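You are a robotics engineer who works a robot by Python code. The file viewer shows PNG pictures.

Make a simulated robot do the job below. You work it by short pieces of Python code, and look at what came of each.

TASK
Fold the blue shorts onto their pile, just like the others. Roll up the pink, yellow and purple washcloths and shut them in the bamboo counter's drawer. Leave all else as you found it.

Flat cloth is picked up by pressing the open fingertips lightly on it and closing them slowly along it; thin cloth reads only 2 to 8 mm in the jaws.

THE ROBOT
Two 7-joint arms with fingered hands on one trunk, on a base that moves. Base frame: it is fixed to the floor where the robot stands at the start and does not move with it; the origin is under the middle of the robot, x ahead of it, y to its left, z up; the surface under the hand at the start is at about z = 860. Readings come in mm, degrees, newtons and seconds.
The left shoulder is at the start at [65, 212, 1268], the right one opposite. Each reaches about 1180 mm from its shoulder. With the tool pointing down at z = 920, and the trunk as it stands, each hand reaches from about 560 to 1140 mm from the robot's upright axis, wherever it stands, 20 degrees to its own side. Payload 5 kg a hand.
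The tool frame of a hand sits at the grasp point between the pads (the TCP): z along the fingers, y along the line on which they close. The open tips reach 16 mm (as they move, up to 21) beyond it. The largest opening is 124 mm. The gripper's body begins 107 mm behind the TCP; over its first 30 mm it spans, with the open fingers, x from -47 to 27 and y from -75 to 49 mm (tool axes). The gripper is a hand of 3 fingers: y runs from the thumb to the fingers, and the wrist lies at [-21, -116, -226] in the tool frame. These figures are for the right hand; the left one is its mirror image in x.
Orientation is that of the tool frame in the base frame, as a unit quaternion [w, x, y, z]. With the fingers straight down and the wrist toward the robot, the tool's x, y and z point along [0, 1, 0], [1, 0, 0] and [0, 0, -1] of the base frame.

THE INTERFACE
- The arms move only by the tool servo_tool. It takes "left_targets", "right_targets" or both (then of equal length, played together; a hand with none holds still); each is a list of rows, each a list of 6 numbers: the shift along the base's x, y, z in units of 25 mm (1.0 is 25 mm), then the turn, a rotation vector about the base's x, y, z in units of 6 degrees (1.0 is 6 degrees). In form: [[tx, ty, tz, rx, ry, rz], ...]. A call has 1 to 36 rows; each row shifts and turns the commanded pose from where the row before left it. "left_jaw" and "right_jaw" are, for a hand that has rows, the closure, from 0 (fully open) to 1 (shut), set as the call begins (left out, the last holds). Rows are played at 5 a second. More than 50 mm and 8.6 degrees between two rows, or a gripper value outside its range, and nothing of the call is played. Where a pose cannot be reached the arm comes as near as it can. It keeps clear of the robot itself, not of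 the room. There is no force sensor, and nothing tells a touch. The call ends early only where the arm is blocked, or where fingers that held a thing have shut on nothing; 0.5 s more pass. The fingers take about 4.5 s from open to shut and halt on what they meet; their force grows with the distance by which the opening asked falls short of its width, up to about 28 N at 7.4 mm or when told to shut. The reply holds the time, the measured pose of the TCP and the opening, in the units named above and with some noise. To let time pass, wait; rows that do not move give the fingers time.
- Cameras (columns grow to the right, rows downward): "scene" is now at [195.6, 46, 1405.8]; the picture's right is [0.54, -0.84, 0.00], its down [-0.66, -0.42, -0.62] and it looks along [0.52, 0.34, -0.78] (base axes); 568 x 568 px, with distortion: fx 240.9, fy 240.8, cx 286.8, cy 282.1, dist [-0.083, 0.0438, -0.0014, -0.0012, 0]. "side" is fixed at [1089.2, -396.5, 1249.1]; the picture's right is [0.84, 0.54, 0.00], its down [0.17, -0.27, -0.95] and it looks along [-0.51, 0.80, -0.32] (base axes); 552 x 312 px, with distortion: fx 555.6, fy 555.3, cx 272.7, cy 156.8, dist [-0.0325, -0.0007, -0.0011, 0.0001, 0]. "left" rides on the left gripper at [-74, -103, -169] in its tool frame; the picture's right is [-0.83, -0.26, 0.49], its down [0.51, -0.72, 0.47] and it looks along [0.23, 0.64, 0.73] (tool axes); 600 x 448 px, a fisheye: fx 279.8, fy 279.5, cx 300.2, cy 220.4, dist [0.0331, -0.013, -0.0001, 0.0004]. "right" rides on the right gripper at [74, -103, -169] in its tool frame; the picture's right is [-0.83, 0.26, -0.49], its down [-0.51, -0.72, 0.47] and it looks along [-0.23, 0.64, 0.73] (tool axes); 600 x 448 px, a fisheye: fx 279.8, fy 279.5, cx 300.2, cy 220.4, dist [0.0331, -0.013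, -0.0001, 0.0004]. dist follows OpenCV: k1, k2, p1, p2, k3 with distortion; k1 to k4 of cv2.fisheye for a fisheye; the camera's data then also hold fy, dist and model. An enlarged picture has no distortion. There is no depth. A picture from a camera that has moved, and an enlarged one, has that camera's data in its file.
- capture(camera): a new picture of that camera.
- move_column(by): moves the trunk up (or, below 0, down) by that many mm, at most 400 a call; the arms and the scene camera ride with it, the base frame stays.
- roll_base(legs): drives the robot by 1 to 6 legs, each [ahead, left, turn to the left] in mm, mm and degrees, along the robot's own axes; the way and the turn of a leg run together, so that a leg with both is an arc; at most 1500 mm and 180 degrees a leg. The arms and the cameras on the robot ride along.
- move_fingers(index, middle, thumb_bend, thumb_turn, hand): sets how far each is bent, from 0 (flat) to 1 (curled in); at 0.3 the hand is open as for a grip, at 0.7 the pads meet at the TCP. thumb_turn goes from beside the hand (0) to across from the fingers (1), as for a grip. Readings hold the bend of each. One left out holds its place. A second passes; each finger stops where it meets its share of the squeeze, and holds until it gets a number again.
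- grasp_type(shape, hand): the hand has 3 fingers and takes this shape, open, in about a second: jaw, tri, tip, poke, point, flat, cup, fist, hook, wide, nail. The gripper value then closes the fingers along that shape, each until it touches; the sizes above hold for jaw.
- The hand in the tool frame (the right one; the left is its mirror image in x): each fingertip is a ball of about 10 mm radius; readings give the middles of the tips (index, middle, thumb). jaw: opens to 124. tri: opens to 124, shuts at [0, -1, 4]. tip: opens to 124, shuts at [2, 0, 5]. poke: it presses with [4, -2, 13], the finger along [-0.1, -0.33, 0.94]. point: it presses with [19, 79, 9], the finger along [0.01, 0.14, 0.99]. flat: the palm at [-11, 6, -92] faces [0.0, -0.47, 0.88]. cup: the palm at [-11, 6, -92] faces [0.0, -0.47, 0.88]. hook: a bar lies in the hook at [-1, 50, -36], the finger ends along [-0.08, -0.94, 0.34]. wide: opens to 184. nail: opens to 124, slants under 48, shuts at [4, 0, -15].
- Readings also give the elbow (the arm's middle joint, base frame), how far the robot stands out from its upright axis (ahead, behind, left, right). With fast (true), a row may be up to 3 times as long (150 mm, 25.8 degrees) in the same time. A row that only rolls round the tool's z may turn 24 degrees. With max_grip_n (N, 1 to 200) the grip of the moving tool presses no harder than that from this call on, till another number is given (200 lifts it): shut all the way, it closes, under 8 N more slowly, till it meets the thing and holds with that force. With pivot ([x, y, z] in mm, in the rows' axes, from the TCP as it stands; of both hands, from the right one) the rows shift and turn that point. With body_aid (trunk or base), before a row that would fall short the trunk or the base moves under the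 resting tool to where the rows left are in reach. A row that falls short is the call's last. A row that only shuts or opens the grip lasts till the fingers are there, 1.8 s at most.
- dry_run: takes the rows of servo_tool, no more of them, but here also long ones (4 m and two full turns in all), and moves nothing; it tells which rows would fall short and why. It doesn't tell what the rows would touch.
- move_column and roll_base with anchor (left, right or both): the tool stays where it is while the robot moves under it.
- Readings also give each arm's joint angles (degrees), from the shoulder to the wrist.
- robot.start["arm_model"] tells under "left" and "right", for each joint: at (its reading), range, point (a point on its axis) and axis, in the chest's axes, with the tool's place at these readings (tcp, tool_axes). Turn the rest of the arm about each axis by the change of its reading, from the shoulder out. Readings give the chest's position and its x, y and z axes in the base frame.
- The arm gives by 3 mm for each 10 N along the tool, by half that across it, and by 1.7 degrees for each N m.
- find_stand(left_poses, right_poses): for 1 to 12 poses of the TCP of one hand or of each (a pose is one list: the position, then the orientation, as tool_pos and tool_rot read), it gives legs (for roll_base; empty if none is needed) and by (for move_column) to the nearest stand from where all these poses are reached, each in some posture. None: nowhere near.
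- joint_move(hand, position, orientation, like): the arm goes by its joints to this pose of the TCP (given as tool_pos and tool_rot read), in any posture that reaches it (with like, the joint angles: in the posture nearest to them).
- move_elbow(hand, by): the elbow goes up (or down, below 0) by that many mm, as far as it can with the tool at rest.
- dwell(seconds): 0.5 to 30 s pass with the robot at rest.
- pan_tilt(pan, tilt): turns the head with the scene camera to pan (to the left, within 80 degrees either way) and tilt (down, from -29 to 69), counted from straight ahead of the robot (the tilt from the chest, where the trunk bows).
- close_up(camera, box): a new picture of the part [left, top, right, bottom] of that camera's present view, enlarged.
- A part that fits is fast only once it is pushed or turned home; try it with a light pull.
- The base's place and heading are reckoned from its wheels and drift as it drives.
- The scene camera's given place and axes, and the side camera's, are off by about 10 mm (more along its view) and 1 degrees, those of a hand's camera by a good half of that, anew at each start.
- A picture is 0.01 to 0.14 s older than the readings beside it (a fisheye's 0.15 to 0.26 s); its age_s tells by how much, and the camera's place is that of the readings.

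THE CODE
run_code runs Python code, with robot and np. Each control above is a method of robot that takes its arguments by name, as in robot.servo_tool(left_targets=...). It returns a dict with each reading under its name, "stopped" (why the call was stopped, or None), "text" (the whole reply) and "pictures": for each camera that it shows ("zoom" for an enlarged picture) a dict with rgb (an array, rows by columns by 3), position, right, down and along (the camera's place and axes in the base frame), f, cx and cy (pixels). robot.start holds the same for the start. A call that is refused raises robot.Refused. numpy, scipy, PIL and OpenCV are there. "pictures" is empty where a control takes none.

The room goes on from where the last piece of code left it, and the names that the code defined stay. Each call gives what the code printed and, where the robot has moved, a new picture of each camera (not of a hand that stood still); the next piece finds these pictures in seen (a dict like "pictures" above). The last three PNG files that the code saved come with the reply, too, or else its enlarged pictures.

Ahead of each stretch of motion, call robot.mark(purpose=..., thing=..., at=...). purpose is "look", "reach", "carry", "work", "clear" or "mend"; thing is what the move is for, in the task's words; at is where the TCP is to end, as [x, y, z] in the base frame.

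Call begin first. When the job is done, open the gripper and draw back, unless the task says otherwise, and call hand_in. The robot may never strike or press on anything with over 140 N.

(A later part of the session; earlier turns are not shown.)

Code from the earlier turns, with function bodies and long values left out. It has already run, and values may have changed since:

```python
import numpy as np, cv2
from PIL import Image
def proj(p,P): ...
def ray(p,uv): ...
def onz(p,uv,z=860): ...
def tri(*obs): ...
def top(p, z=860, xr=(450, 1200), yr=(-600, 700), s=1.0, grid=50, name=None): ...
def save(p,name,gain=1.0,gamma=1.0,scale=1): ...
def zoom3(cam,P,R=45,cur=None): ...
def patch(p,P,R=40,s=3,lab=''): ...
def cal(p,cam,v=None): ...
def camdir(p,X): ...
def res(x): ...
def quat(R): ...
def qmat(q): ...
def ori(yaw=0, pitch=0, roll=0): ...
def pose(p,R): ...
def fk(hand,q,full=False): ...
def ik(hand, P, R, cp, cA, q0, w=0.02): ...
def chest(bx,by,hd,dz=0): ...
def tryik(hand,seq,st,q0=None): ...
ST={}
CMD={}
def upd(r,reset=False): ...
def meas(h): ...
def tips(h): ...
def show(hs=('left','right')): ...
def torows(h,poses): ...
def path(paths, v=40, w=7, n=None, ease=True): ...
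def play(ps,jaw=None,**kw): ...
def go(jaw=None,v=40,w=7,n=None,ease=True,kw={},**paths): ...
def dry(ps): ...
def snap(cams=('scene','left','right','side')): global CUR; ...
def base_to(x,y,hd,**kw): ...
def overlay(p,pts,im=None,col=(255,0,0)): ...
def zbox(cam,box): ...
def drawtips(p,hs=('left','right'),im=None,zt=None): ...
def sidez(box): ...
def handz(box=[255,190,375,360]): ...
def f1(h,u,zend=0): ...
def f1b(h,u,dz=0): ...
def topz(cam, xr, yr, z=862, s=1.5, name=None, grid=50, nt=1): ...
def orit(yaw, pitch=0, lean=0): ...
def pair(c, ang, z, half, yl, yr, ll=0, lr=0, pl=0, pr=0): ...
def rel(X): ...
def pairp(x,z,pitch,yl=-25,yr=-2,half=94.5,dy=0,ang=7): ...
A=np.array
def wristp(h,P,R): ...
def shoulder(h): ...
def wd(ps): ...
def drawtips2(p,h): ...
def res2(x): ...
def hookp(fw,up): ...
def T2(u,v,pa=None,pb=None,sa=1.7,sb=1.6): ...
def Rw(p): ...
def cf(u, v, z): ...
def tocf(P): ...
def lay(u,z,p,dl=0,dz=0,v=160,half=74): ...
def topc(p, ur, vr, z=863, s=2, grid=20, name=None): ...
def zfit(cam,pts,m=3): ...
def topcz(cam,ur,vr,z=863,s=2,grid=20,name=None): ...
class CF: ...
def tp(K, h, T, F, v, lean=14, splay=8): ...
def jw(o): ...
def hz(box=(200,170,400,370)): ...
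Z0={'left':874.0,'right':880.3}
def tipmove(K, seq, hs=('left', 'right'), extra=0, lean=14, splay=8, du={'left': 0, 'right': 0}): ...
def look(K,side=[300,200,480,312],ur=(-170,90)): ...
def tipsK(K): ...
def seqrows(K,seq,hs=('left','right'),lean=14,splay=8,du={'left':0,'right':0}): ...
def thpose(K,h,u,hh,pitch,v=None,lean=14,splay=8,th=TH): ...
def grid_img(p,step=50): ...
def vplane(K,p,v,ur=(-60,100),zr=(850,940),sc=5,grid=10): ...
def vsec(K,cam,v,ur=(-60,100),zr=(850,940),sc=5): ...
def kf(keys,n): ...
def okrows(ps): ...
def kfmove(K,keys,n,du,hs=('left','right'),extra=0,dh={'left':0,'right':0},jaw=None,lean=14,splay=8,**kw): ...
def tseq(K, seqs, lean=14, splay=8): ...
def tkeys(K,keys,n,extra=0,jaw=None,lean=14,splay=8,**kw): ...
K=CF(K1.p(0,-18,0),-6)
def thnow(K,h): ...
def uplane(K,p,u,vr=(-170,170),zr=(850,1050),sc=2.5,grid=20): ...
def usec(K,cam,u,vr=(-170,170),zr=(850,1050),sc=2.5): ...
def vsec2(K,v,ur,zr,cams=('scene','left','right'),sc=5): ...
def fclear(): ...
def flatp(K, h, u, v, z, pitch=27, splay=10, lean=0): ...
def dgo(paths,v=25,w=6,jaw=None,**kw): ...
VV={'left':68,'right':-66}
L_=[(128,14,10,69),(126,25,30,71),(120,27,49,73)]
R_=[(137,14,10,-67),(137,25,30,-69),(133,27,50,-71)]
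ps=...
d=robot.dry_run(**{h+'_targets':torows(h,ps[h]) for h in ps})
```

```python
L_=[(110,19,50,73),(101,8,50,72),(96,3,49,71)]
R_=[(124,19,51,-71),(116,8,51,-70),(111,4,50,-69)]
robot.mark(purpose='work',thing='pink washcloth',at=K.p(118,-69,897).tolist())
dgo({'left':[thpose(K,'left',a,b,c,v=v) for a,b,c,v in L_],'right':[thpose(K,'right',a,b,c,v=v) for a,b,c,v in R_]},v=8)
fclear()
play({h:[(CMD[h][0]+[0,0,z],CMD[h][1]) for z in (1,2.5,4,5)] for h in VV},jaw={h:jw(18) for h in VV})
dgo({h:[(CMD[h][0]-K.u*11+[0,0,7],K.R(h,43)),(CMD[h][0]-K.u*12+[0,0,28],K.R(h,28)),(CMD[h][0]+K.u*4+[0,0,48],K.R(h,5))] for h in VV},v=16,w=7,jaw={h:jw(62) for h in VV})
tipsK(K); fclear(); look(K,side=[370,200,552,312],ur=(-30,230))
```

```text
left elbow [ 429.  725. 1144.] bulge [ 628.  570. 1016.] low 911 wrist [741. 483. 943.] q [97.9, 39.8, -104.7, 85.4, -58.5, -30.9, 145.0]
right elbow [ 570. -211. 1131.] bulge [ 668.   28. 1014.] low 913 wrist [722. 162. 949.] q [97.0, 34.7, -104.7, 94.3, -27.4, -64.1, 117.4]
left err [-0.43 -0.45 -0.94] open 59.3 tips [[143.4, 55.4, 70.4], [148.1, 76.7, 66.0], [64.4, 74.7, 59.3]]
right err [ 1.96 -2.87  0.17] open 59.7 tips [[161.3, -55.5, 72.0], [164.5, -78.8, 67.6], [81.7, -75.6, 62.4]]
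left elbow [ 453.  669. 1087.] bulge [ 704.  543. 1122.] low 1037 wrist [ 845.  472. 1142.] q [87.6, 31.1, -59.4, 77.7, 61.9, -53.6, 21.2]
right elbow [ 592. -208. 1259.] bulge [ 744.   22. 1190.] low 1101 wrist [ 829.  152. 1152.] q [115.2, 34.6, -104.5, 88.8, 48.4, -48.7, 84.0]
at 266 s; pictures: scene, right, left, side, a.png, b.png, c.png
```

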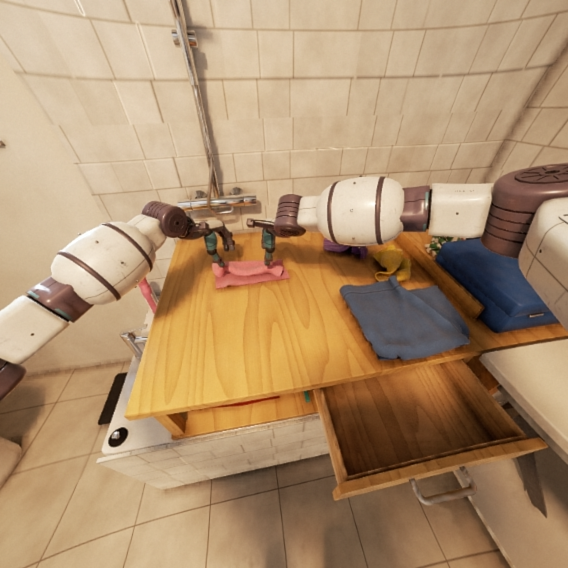

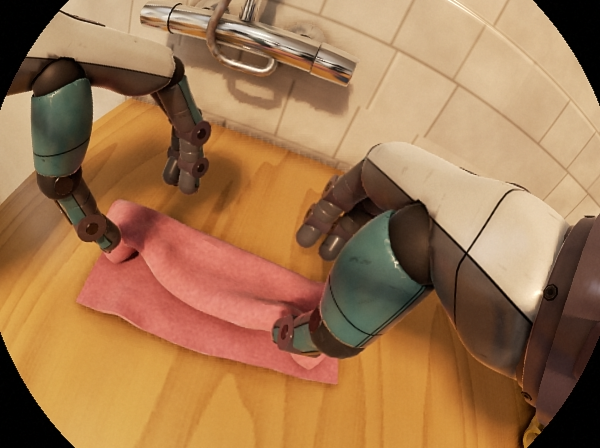

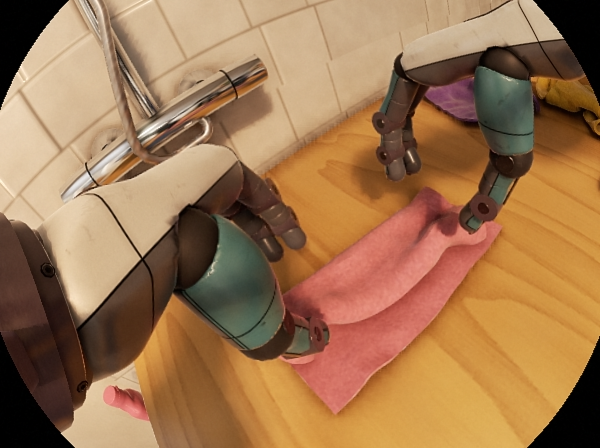

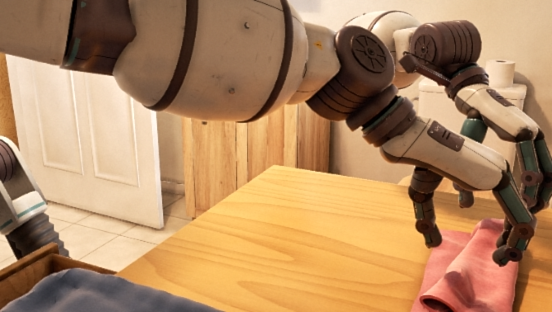

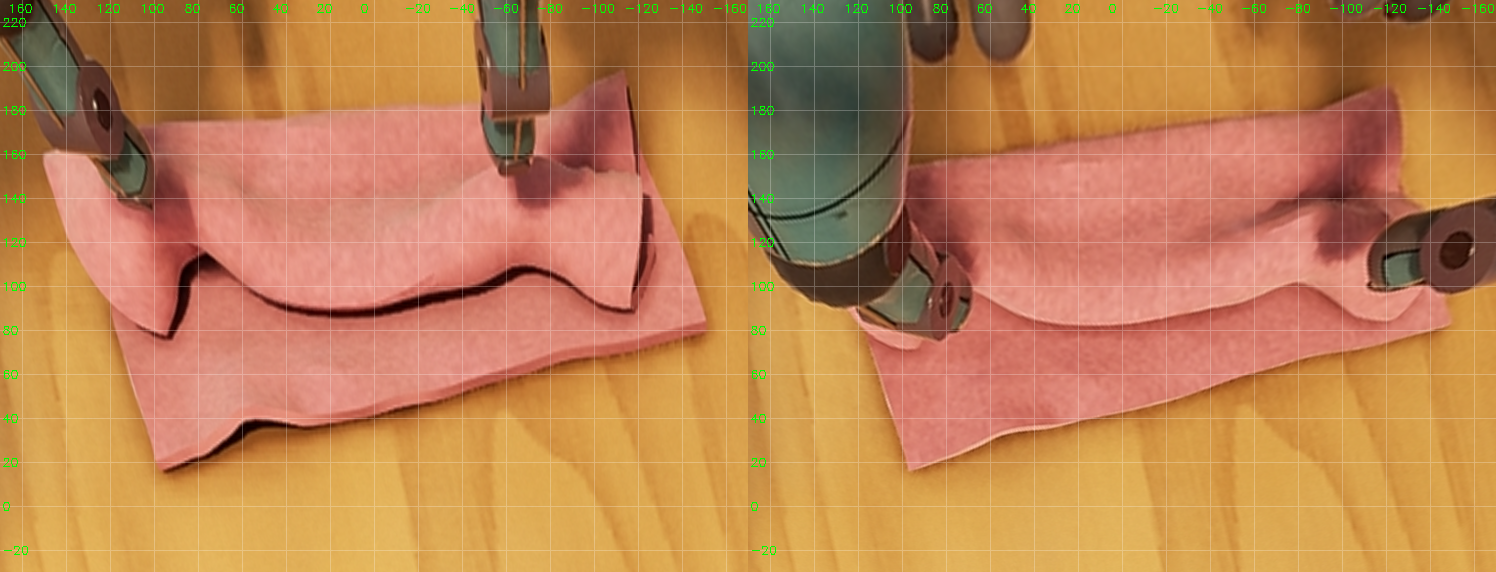

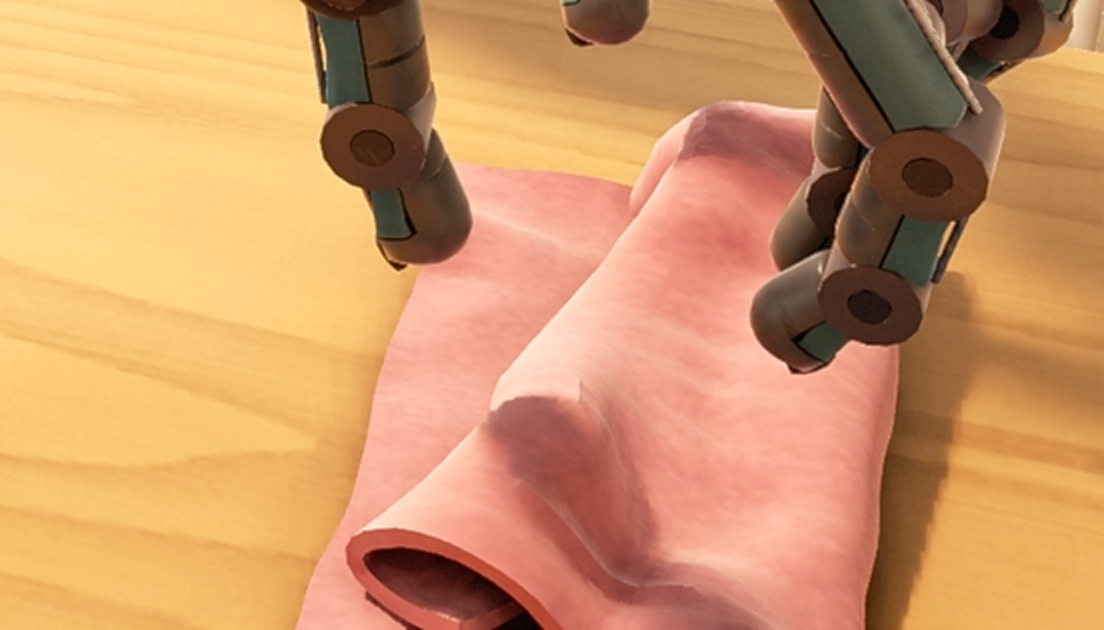

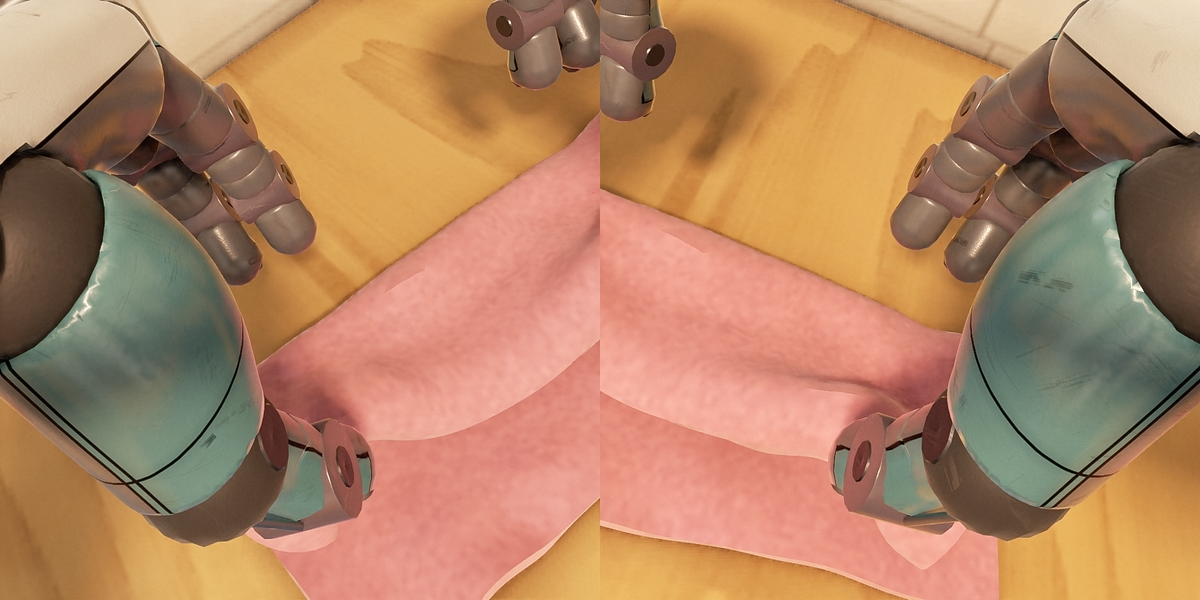

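```python
import time
def planeimg(K,p,ur,vr,z,sc,off=(0,0)):
    U,V=np.meshgrid(np.arange(ur[1],ur[0],-1/sc),np.arange(vr[1],vr[0],-1/sc),indexing='ij')
    st=8; Us,Vs=U[::st,::st],V[::st,::st]
    P=K.O+(U[...,None]+off[0])*K.u+(V[...,None]+off[1])*K.v+A([0,0,z])
    D=P-p['position']; zz=D@p['along']; mx=(p['f']*(D@p['right'])/zz+p['cx']).astype(np.float32); my=(p['f']*(D@p['down'])/zz+p['cy']).astype(np.float32)
    return mx,my
def gray(p): 
    g=np.log(p['rgb'].astype(np.float32).sum(2)+20); return g
def hp(g,s1,s2): return cv2.GaussianBlur(g,(0,0),s1)-cv2.GaussianBlur(g,(0,0),s2)
def ncc(a,b,w):
    f=lambda x: cv2.GaussianBlur(x,(0,0),w)
    a=np.clip(a,-.02,.02); b=np.clip(b,-.02,.02)
    return f(a*b)/np.sqrt(f(a*a)*f(b*b)+1e-12)
ur=(10,200); vr=(-160,150)
zp={c:zfit(c,[K.p(u,v,z) for u in np.linspace(*ur,4) for v in np.linspace(*vr,4) for z in (860,900)]) for c in ('left','right')}
print({c:(zp[c]['f'],zp[c]['rgb'].shape,zp[c].get('model'),zp[c].get('dist')) for c in zp})
t0=time.time(); sc=2
G={c:gray(zp[c]) for c in zp}
def view(c,z,off=(0,0)):
    mx,my=planeimg(K,zp[c],ur,vr,z,sc,off); return hp(cv2.remap(G[c],mx,my,cv2.INTER_LINEAR),1.0,5)
a=view('left',864); b=view('right',864)
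Image.fromarray(np.clip(np.hstack([a,b])*4000+128,0,255).astype(np.uint8)).save('a.png'); print(time.time()-t0)
```

```text
{'left': (234.7, (600, 600, 3), None, None), 'right': (233.8, (600, 600, 3), None, None)}
0.07228565216064453
at 266 s; pictures: a.png
```

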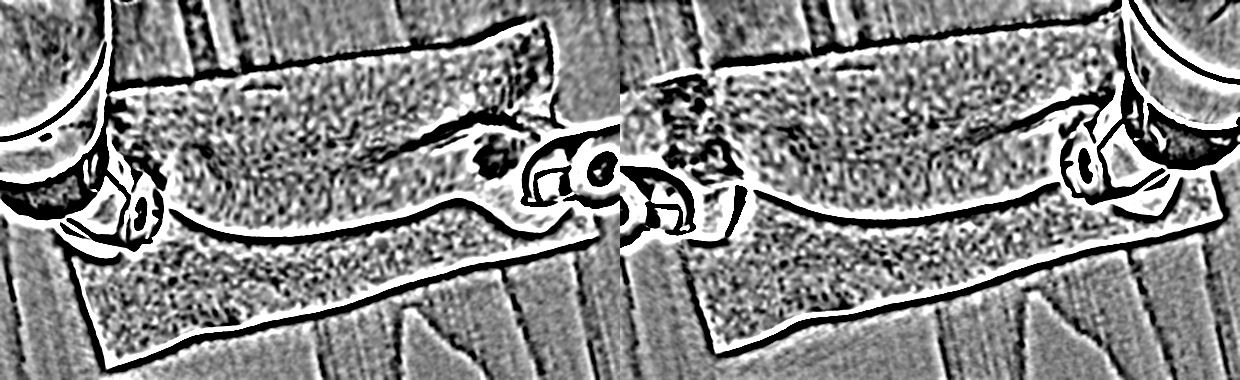

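```python
import matplotlib
```

```text
Traceback (most recent call last):
  File "code125", line 2, in <module>
    import matplotlib
ModuleNotFoundError: No module named 'matplotlib'
at 266 s; pictures: none, as the robot has not moved
```

```python
def hmap(K,ur,vr,ref,cams=('left','right'),zr=(856,912),sc=2,zref=864,name='a.png',w=5,thr=0.35,tiles=2):
    # ref: (u0,u1,v0,v1) a flat patch at zref, to align the two cameras
    def tiled(c):
        out=[]; vs=np.linspace(*vr,tiles+1)
        for i in range(tiles): out.append(zfit(c,[K.p(u,v,z) for u in np.linspace(*ur,3) for v in np.linspace(vs[i]-15,vs[i+1]+15,3) for z in (858,905)]))
        return out,vs
    T={c:tiled(c) for c in cams}; Gs={c:[gray(p) for p in T[c][0]] for c in cams}
    Vg=np.arange(vr[1],vr[0],-1/sc)
    def view(c,z,off=(0,0),raw=False):
        ps,vs=T[c]; im=None
        for i,p in enumerate(ps):
            mx,my=planeimg(K,p,ur,vr,z,sc,off); x=cv2.remap(p['rgb'] if raw else Gs[c][i],mx,my,cv2.INTER_LINEAR,borderMode=cv2.BORDER_REPLICATE)
            if im is None: im=x
            else: im[:,Vg>=vs[i]]=x[:,Vg>=vs[i]]
        return im if raw else hp(im,1.0,5)
    a=view(cams[0],zref); b=view(cams[1],zref)
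    r0,r1=int((ur[1]-ref[1])*sc),int((ur[1]-ref[0])*sc); c0,c1=int((vr[1]-ref[3])*sc),int((vr[1]-ref[2])*sc); m=14*sc
    bp=cv2.copyMakeBorder(np.clip(b,-.02,.02),m,m,m,m,cv2.BORDER_CONSTANT)
    res=cv2.matchTemplate(bp[r0:r1+2*m,c0:c1+2*m],np.clip(a,-.02,.02)[r0:r1,c0:c1],cv2.TM_CCOEFF_NORMED); i,j=np.unravel_index(res.argmax(),res.shape)
    off=A([-(i-m)/sc,-(j-m)/sc]); print('offset',off,'ncc',res.max())
    zs=np.arange(zr[0],zr[1],0.75); S=np.zeros((len(zs),)+a.shape,np.float32)
    for k,z in enumerate(zs):
        x=view(cams[0],z,-off/2); S[k]=np.max([ncc(x,view(cams[1],z,off/2+[du,0]),w) for du in (-1.5,0,1.5)],0)
    Z=zs[S.argmax(0)]; Q=S.max(0)
    col=cv2.applyColorMap(np.clip((Z-858)/45*255,0,255).astype(np.uint8),cv2.COLORMAP_TURBO)[...,::-1].copy(); col[Q<thr]=40
    col=cv2.resize(col,None,fx=2,fy=2,interpolation=cv2.INTER_NEAREST); s=2*sc
    for u in range(int(np.ceil(ur[0]/20)*20),ur[1],20): y=int((ur[1]-u)*s); col[y,::4]=255; cv2.putText(col,str(u),(2,y-2),0,0.45,(255,255,255),1)
    for v in range(int(np.ceil(vr[0]/20)*20),vr[1],20): x=min(int((vr[1]-v)*s),col.shape[1]-1); col[::4,x]=255; cv2.putText(col,str(v),(x+2,12),0,0.45,(255,255,255),1)
    Image.fromarray(col).save(name)
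    def prof(v,step=4):
        j=int((vr[1]-v)*sc); return [(int(u),round(float(Z[int((ur[1]-u)*sc),j]-860))) for u in range(ur[0]+step,ur[1],step) if Q[int((ur[1]-u)*sc),j]>thr]
    return prof
t0=time.time(); prof=hmap(K,(10,200),(-160,150),(48,78,5,60)); print(time.time()-t0)
for v in (50,20,-10,-40): print(v,prof(v))
```

```text
offset [9.  3.5] ncc 0.78924334
10.65676760673523
50 [(14, -2), (18, 32), (22, 26), (26, 1), (30, 15), (34, 17), (38, 10), (42, 10), (46, 10), (50, 9), (54, 9), (58, 8), (62, 6), (66, 6), (70, 5), (74, 4), (78, 4), (82, 22), (86, 15), (90, 7), (94, 33), (98, 36), (102, 36), (106, 36), (110, 36), (114, 31), (118, 26), (122, 25), (126, 25), (130, 26), (134, 46), (138, 39), (142, 33), (146, 28), (150, 22), (154, 16), (158, 12), (162, 7), (166, 0), (170, 33), (174, 34), (178, 14), (182, 17), (186, -2), (190, -2), (194, -3), (198, 34)]
20 [(14, 52), (18, -4), (22, 50), (26, 32), (30, 19), (34, 0), (38, 9), (42, 9), (46, 5), (50, 3), (54, 3), (58, 4), (62, 4), (66, 4), (70, 3), (74, 34), (78, 28), (82, 1), (86, 5), (90, 1), (94, -4), (98, 22), (102, 22), (106, 21), (110, 20), (114, 19), (118, 18), (122, 18), (126, 18), (130, 20), (134, 22), (138, 22), (142, 24), (146, 22), (150, 25), (154, 19), (158, 15), (162, 12), (166, 6), (170, 2), (174, -3), (178, 30), (182, -1), (186, -4), (190, -4), (194, -4), (198, -4)]
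-10 [(14, -4), (18, -4), (22, -4), (26, -4), (30, -4), (34, -4), (38, 26), (42, 18), (46, 8), (50, 5), (54, 1), (58, 0), (62, 1), (66, 0), (70, 52), (74, 48), (78, -2), (82, 12), (86, 10), (90, 18), (94, 19), (98, 20), (102, 20), (106, 20), (110, 18), (114, 17), (118, 16), (122, 16), (126, 15), (130, 14), (134, 14), (138, 14), (142, 16), (146, 17), (150, 17), (154, 39), (158, 35), (162, 28), (166, 27), (170, 26), (174, 14), (178, 12), (182, 26), (186, 24), (190, 13), (194, 12), (198, 32)]
-40 [(14, -4), (18, -4), (22, 24), (26, 24), (30, 42), (34, 39), (38, 36), (42, 33), (46, 10), (50, 6), (54, 1), (58, 0), (62, 0), (66, -2), (70, -2), (74, -1), (78, -1), (82, -2), (86, -2), (90, 14), (94, 7), (98, -2), (102, 24), (106, 26), (110, 26), (114, 25), (118, 24), (122, 16), (126, 13), (130, 12), (134, 11), (138, 10), (142, 8), (146, 7), (150, 7), (154, 7), (158, 7), (162, 10), (166, 10), (170, 9), (174, 19), (178, 17), (182, 15), (186, 12), (190, 10), (194, -3), (198, -4)]
at 266 s; pictures: a.png
```

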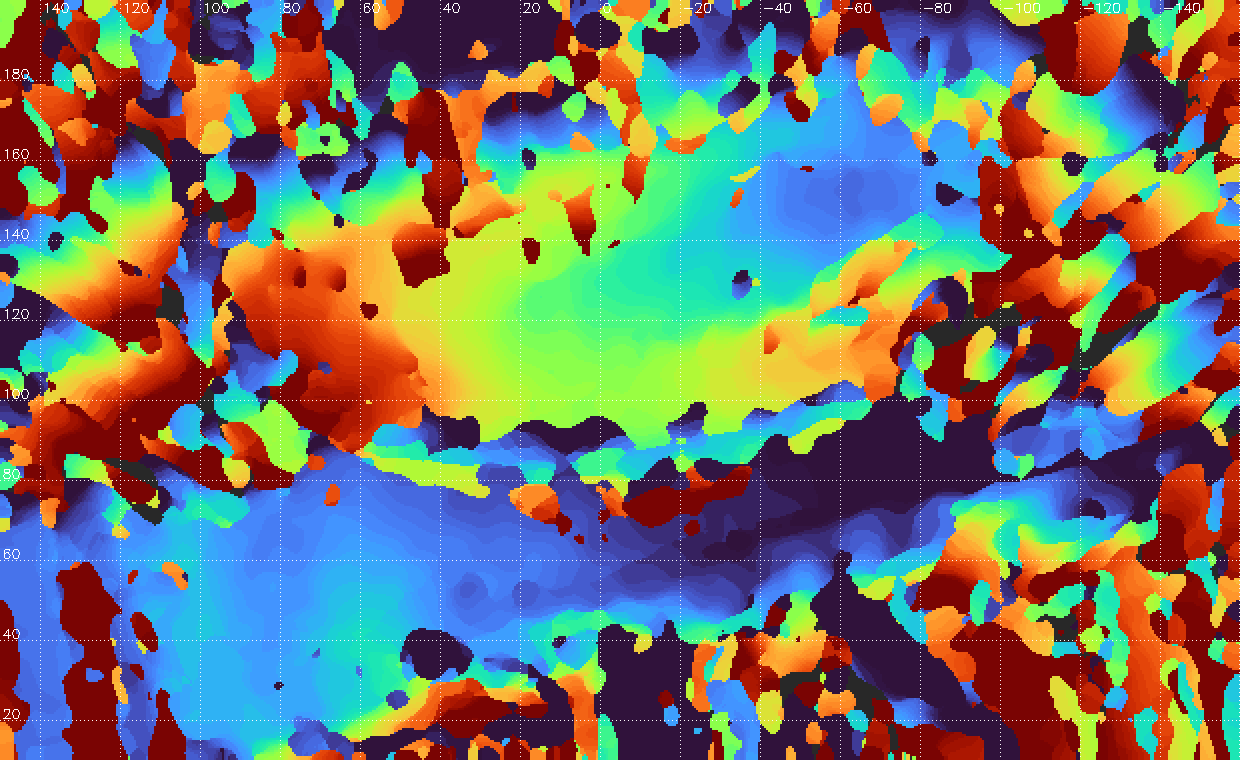

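```python
zs=zbox('side',[400,262,490,312]); zcR=zfit('scene',[K.p(u,v,z) for u in (70,180) for v in (-60,-150) for z in (860,900)]); zcL=zfit('scene',[K.p(u,v,z) for u in (40,160) for v in (50,140) for z in (860,905)])
zrL=zfit('right',[K.p(u,v,z) for u in (50,160) for v in (50,135) for z in (860,905)]); zlR=zfit('left',[K.p(u,v,z) for u in (75,180) for v in (-60,-150) for z in (860,895)])
def marks(p,pts,sc=1,gamma=0.8):
    im=(255*(p['rgb']/255.)**gamma).astype(np.uint8); im=cv2.resize(im,None,fx=sc,fy=sc,interpolation=cv2.INTER_CUBIC)
    for i,X in enumerate(pts):
        uv=proj(p,A(X,float)[None])[0]*sc; cv2.circle(im,(int(uv[0]),int(uv[1])),3,(0,255,0),-1); cv2.putText(im,str(i),(int(uv[0])+4,int(uv[1])),0,0.5,(0,90,255),1)
    return im
def hcat(ims): 
    H=max(i.shape[0] for i in ims); return np.hstack([np.pad(i,((0,H-i.shape[0]),(0,0),(0,0))) for i in ims])
Image.fromarray(hcat([marks(zs,[]),marks(zcR,[]),marks(zlR,[])])).save('a.png')
Image.fromarray(hcat([marks(zcL,[]),marks(zrL,[])])).save('b.png'); print(zs['rgb'].shape,zcR['rgb'].shape,zcL['rgb'].shape)
```

```text
(315, 552, 3) (568, 568, 3) (568, 568, 3)
at 266 s; pictures: a.png, b.png
```

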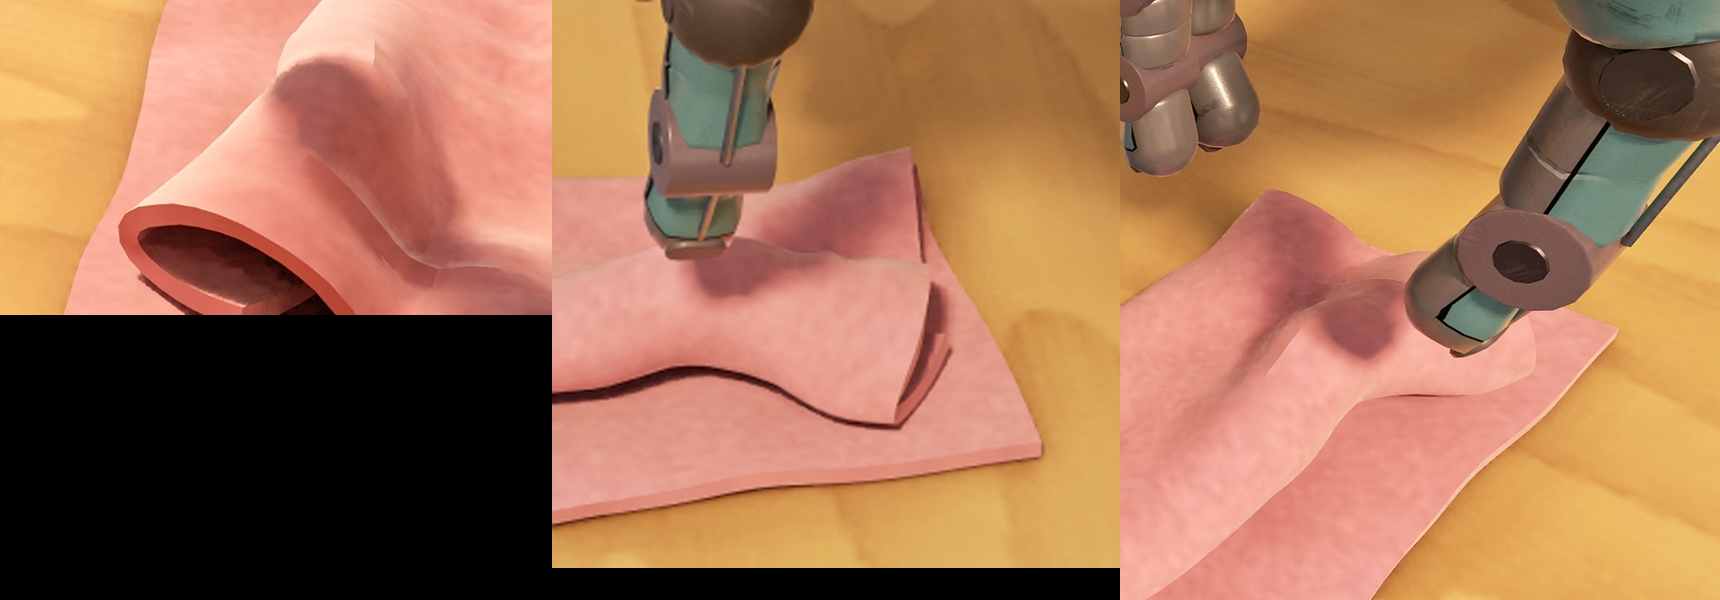

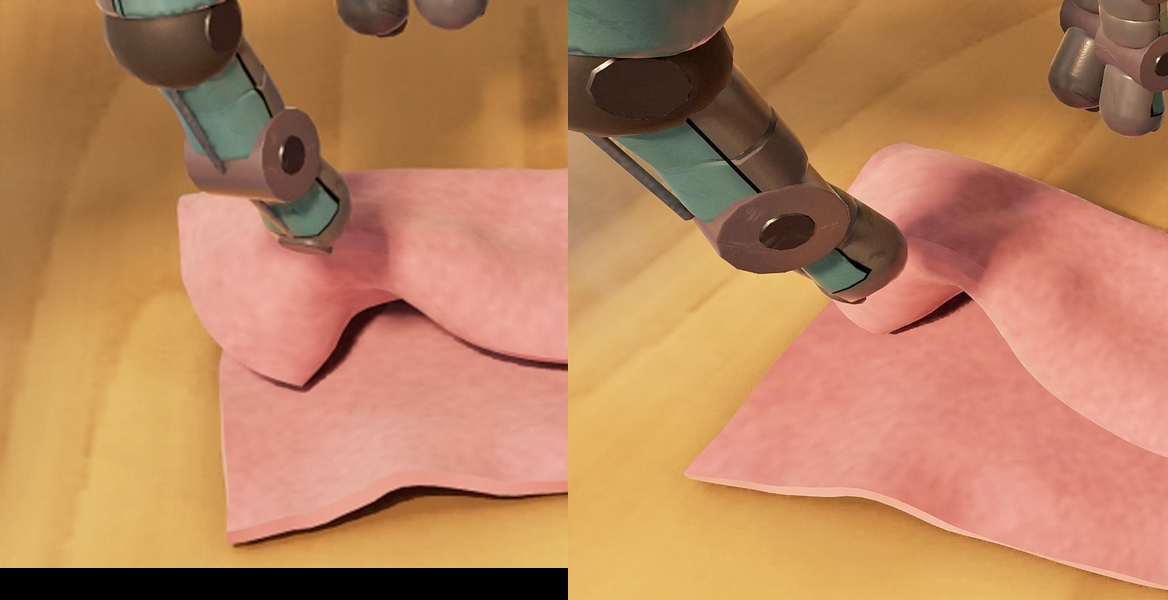

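```python
def T3(*a): X,e=tri(*a); return K.inv(X).tolist(),e
print('R front',T3((zs,(122,228)),(zcR,(345,418))))
print('R front (left cam)',T3((zlR,(413,350)),(zcR,(345,418))))
print('R flap edge',T3((zs,(243,308)),(zcR,(388,340))))
print('R top',T3((zs,(290,250)),(zcR,(378,275))))
print('R nose',T3((zlR,(150,190)),(zcR,(358,148))))
print('R near corner',T3((zlR,(497,328)),(zcR,(489,447))))
print('L corner',T3((zcL,(305,385)),(zrL,(320,332))))
print('L top',T3((zcL,(182,200)),(zrL,(325,146))))
print('L cusp',T3((zcL,(400,298)),(zrL,(400,292))))
print('L near corner',T3((zcL,(230,538)),(zrL,(119,474))))
```

```text
R front ([80.3, -116.6, 875.7], [3.1, 3.1])
R front (left cam) ([83.5, -119.3, 872.2], [2.1, 2.1])
R flap edge ([109.7, -124.9, 874.6], [2.8, 2.8])
R top ([116.4, -122.4, 888.9], [3.0, 3.0])
R nose ([182.0, -114.8, 873.4], [0.7, 0.7])
R near corner ([83.9, -150.9, 861.4], [0.2, 0.2])
L corner ([83.4, 97.4, 859.6], [2.2, 2.2])
L top ([128.7, 137.7, 888.0], [3.0, 3.0])
L cusp ([99.0, 74.7, 879.8], [5.7, 5.7])
L near corner ([24.2, 102.1, 858.4], [2.2, 2.2])
at 266 s; pictures: none, as the robot has not moved
```

```python
LS=dict(lean=5,splay=4)
robot.mark(purpose='mend',thing='pink washcloth',at=K.p(125,-102,888).tolist())
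ps=path({'left':[tp(K,'left',(42,Z0['left']+52),(138,Z0['left']+56),100,**LS)[0],tp(K,'left',(36,Z0['left']+22),(134,Z0['left']+24),107,**LS)[0],tp(K,'left',(34,Z0['left']+4),(131,Z0['left']+4),107,**LS)[0]],
         'right':[tp(K,'right',(62,Z0['right']+52),(148,Z0['right']+54),-96,**LS)[0],tp(K,'right',(62,Z0['right']+22),(148,Z0['right']+24),-100,**LS)[0],tp(K,'right',(62,Z0['right']+4),(146,Z0['right']+6),-100,**LS)[0]]},v=14)
d=robot.dry_run(**{h+'_targets':torows(h,ps[h]) for h in ps}); assert 'every row' in d['text'], d['text']
play(ps,jaw={'left':jw(75),'right':jw(63)}); tipsK(K); fclear(); look(K,side=[370,200,552,312],ur=(-30,230))
```

```text
left err [ 0.91  0.18 -0.69] open 74.9 tips [[129.9, 95.4, 4.7], [131.4, 119.8, 1.9], [35.6, 110.7, 2.2]]
right err [ 3.04 -3.56  0.4 ] open 62.3 tips [[148.4, -91.4, 6.4], [149.7, -115.4, 4.6], [66.3, -106.2, 4.7]]
left elbow [ 447.  675. 1083.] bulge [ 697.  543. 1096.] low 1011 wrist [ 838.  469. 1103.] q [87.1, 32.1, -63.9, 77.8, 54.0, -58.1, 26.4]
right elbow [ 598. -194. 1247.] bulge [ 744.   32. 1159.] low 1065 wrist [ 825.  160. 1110.] q [113.8, 32.8, -107.6, 87.5, 49.9, -55.9, 83.9]
at 268 s; pictures: scene, right, left, side, a.png, b.png, c.png
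```

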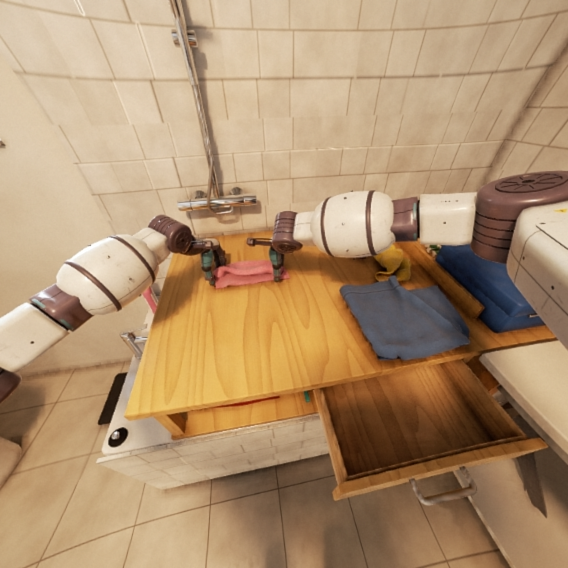

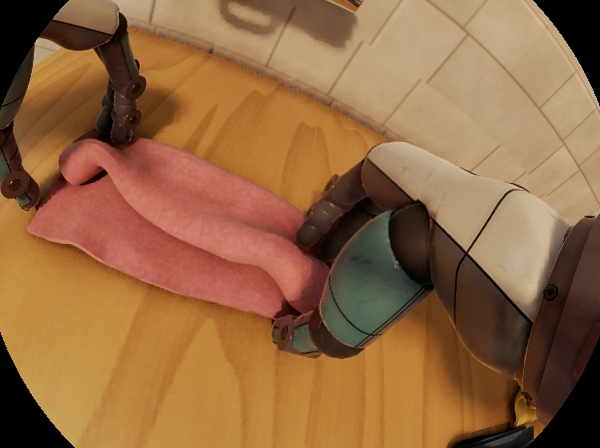

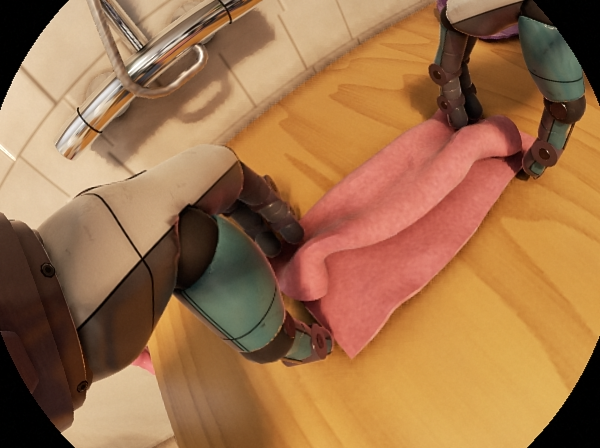

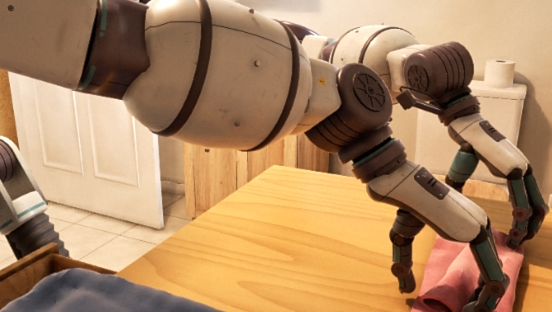

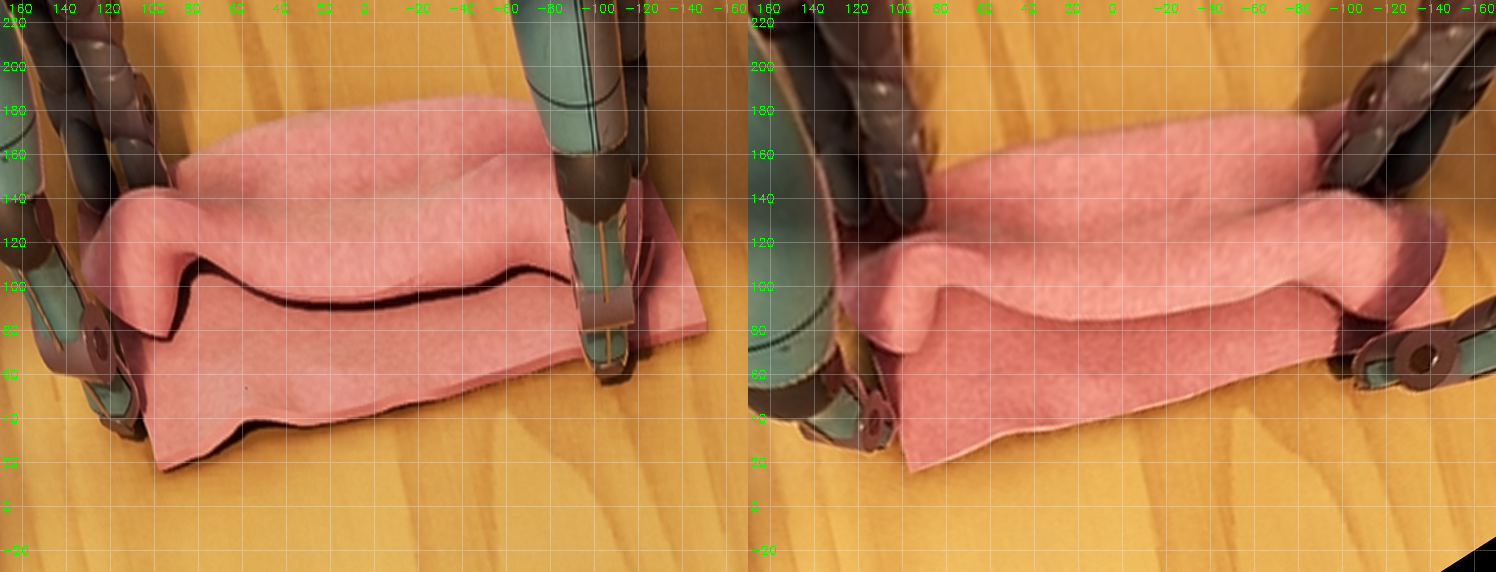

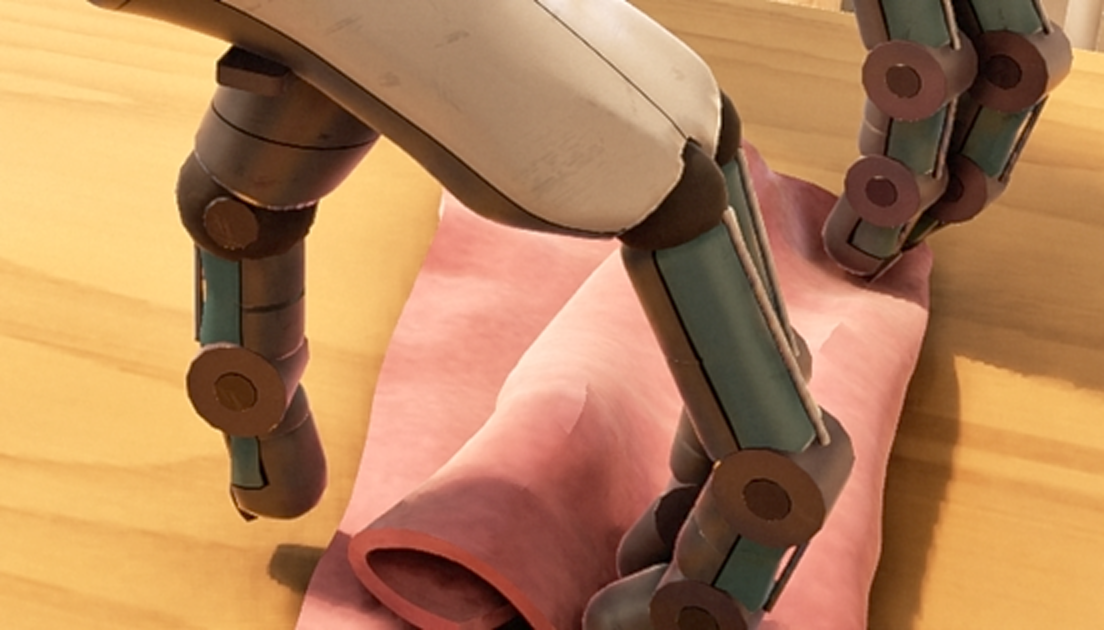

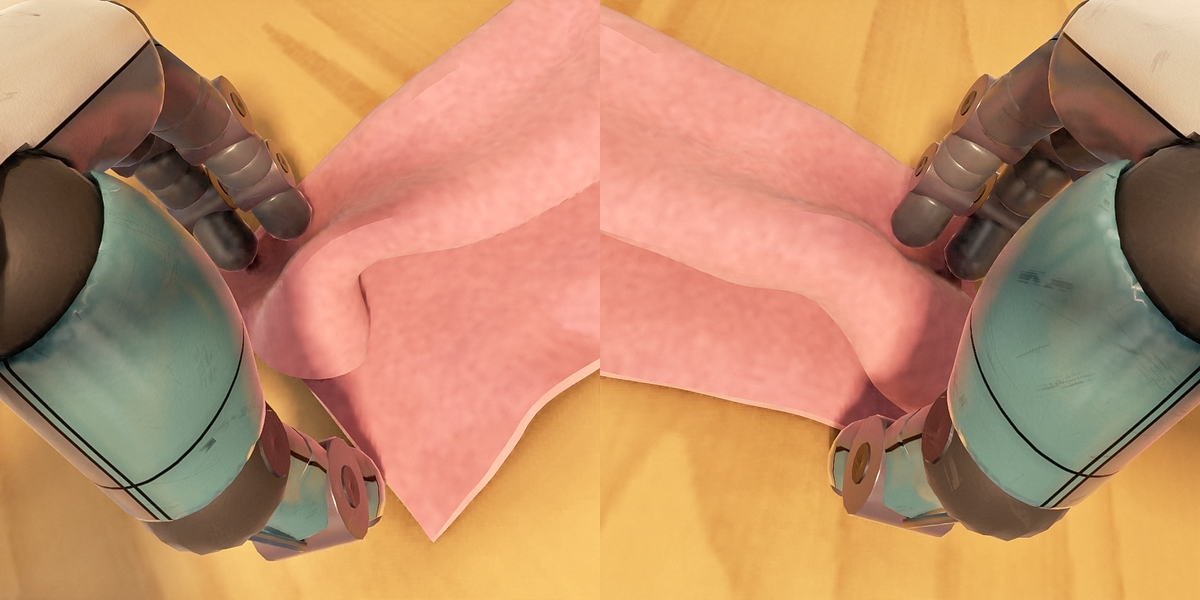

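```python
r=tkeys(K,{'left':[(34,4,131,4,107),(70,4,131,4,102),(103,6,131,5,102)],'right':[(62,4,146,6,-100),(86,5,146,6,-100),(110,8,144,7,-100),(116,8,144,7,-100)]},14,extra=2,jaw={'left':1.0,'right':1.0},**LS)
tipsK(K); print(ST['left_fingertips'],ST['right_fingertips']); look(K,side=[370,200,552,312],ur=(-30,230))
```

```text
left err [-0.02 -0.53 -0.37] open 0.0 tips [[121.8, 92.3, 4.3], [120.9, 116.4, 4.1], [101.5, 101.8, 5.7]]
right err [ 2.03 -3.32 -0.07] open 0.0 tips [[141.0, -98.6, 6.6], [137.3, -118.7, 5.6], [119.4, -104.6, 6.6]]
[[-8.7, 4.9, 5.7], [15.2, 2.3, 3.7], [-0.8, -16.0, 4.2]] [[3.8, 8.5, 5.0], [-16.0, 3.3, 4.6], [-0.6, -13.5, 5.4]]
at 271 s; pictures: scene, right, left, side, a.png, b.png, c.png
```

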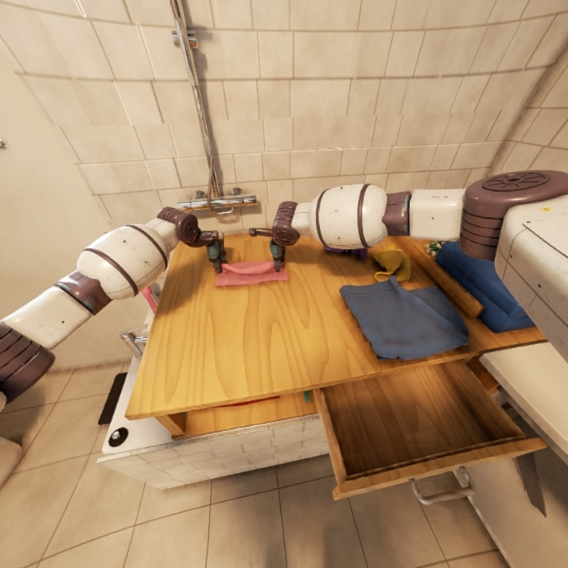

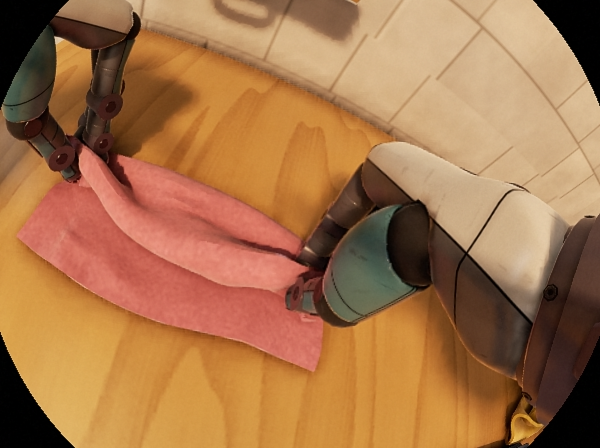

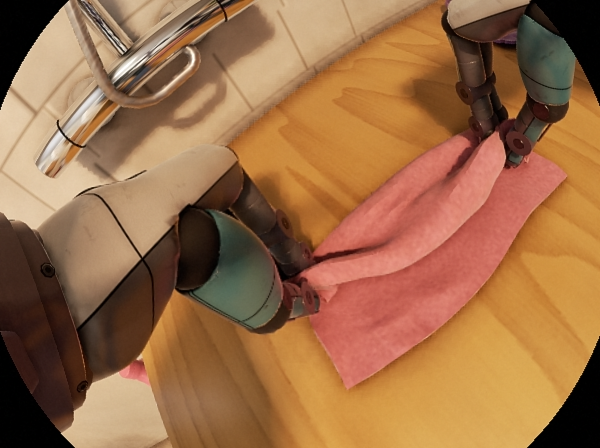

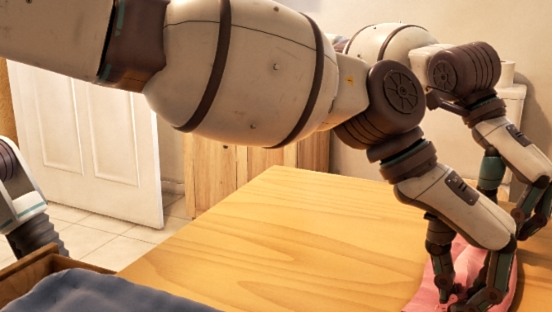

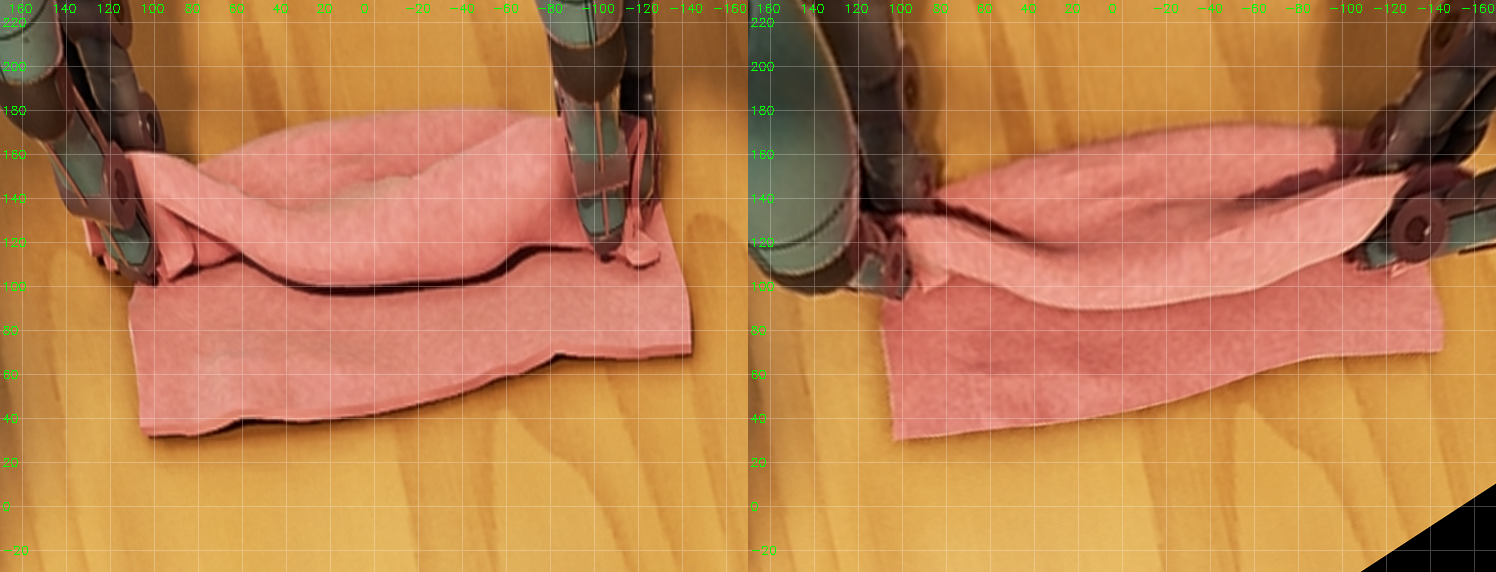

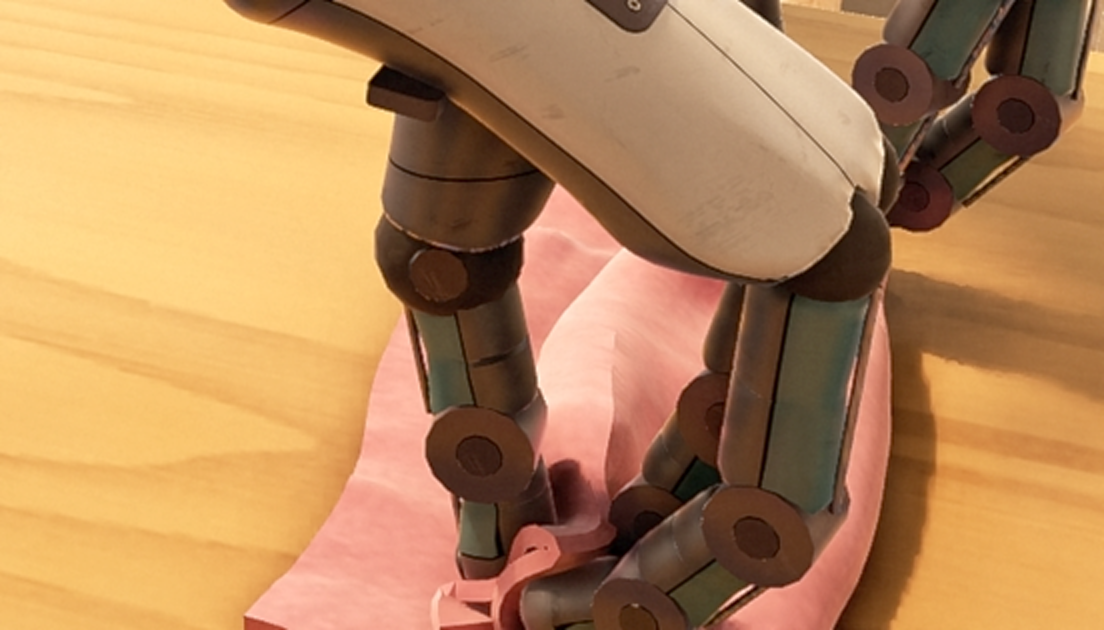

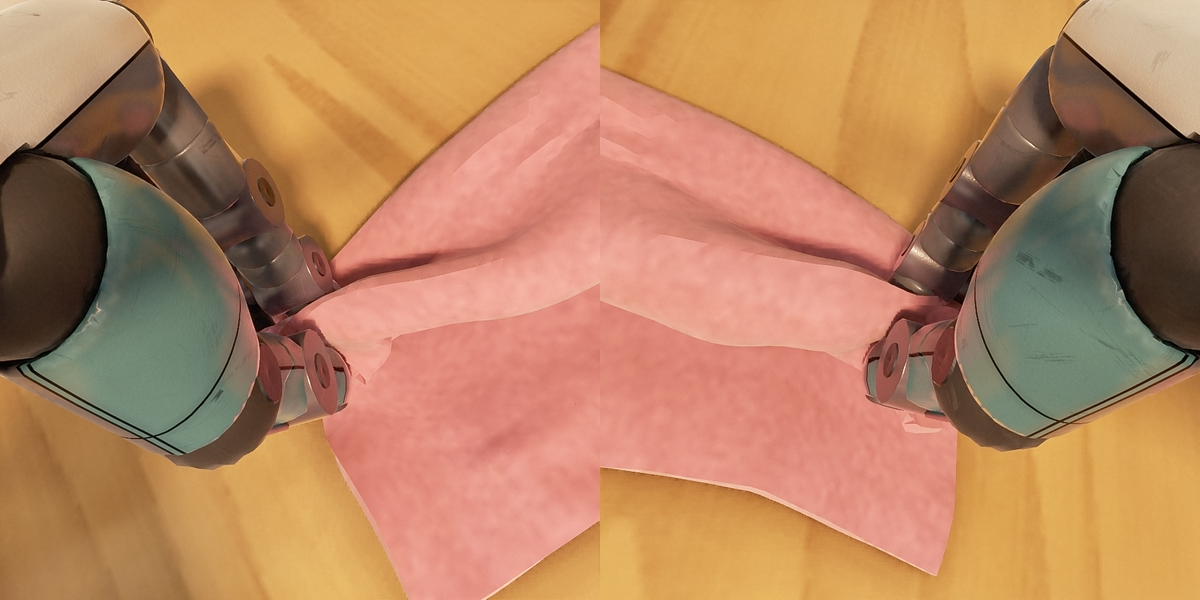

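```python
print({h:thnow(K,h) for h in VV})
L_=[(102,45,5,104),(92,115,15,107),(82,175,22,110)]
R_=[(114,45,5,-101),(96,115,15,-102),(82,175,22,-103)]
robot.mark(purpose='mend',thing='pink washcloth',at=K.p(90,-103,1060).tolist())
dgo({'left':[thpose(K,'left',a,b,c,v=v,**LS) for a,b,c,v in L_],'right':[thpose(K,'right',a,b,c,v=v,**LS) for a,b,c,v in R_]},v=24)
print(ST['left_fingertips'],ST['right_fingertips']); fclear(); C=snap()
Image.fromarray(np.hstack([usec(K,'right',90,zr=(850,1090)),usec(K,'scene',90,zr=(850,1090))])).save('a.png'); save(zbox('side',[330,100,552,312]),'b.png',scale=2,gamma=0.8)
```

```text
{'left': (np.float64(103.5), np.float64(102.9), np.float64(5.600000000000023)), 'right': (np.float64(116.5), np.float64(-100.9), np.float64(7.600000000000023))}
[[-11.0, 7.7, 6.2], [15.9, 1.2, 3.6], [-1.6, -12.1, 4.0]] [[3.8, 8.5, 5.0], [-16.0, 3.3, 4.6], [-1.0, -12.7, 3.4]]
left elbow [ 421.  720. 1112.] bulge [ 647.  564. 1182.] low 1097 wrist [ 775.  477. 1221.] q [89.0, 38.8, -57.5, 93.5, 42.6, -52.6, 35.3]
right elbow [ 577. -234. 1318.] bulge [ 685.   22. 1261.] low 1175 wrist [ 745.  166. 1230.] q [123.9, 38.0, -106.2, 104.1, 33.4, -67.4, 94.2]
at 275 s; pictures: scene, right, left, side, a.png, b.png
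```

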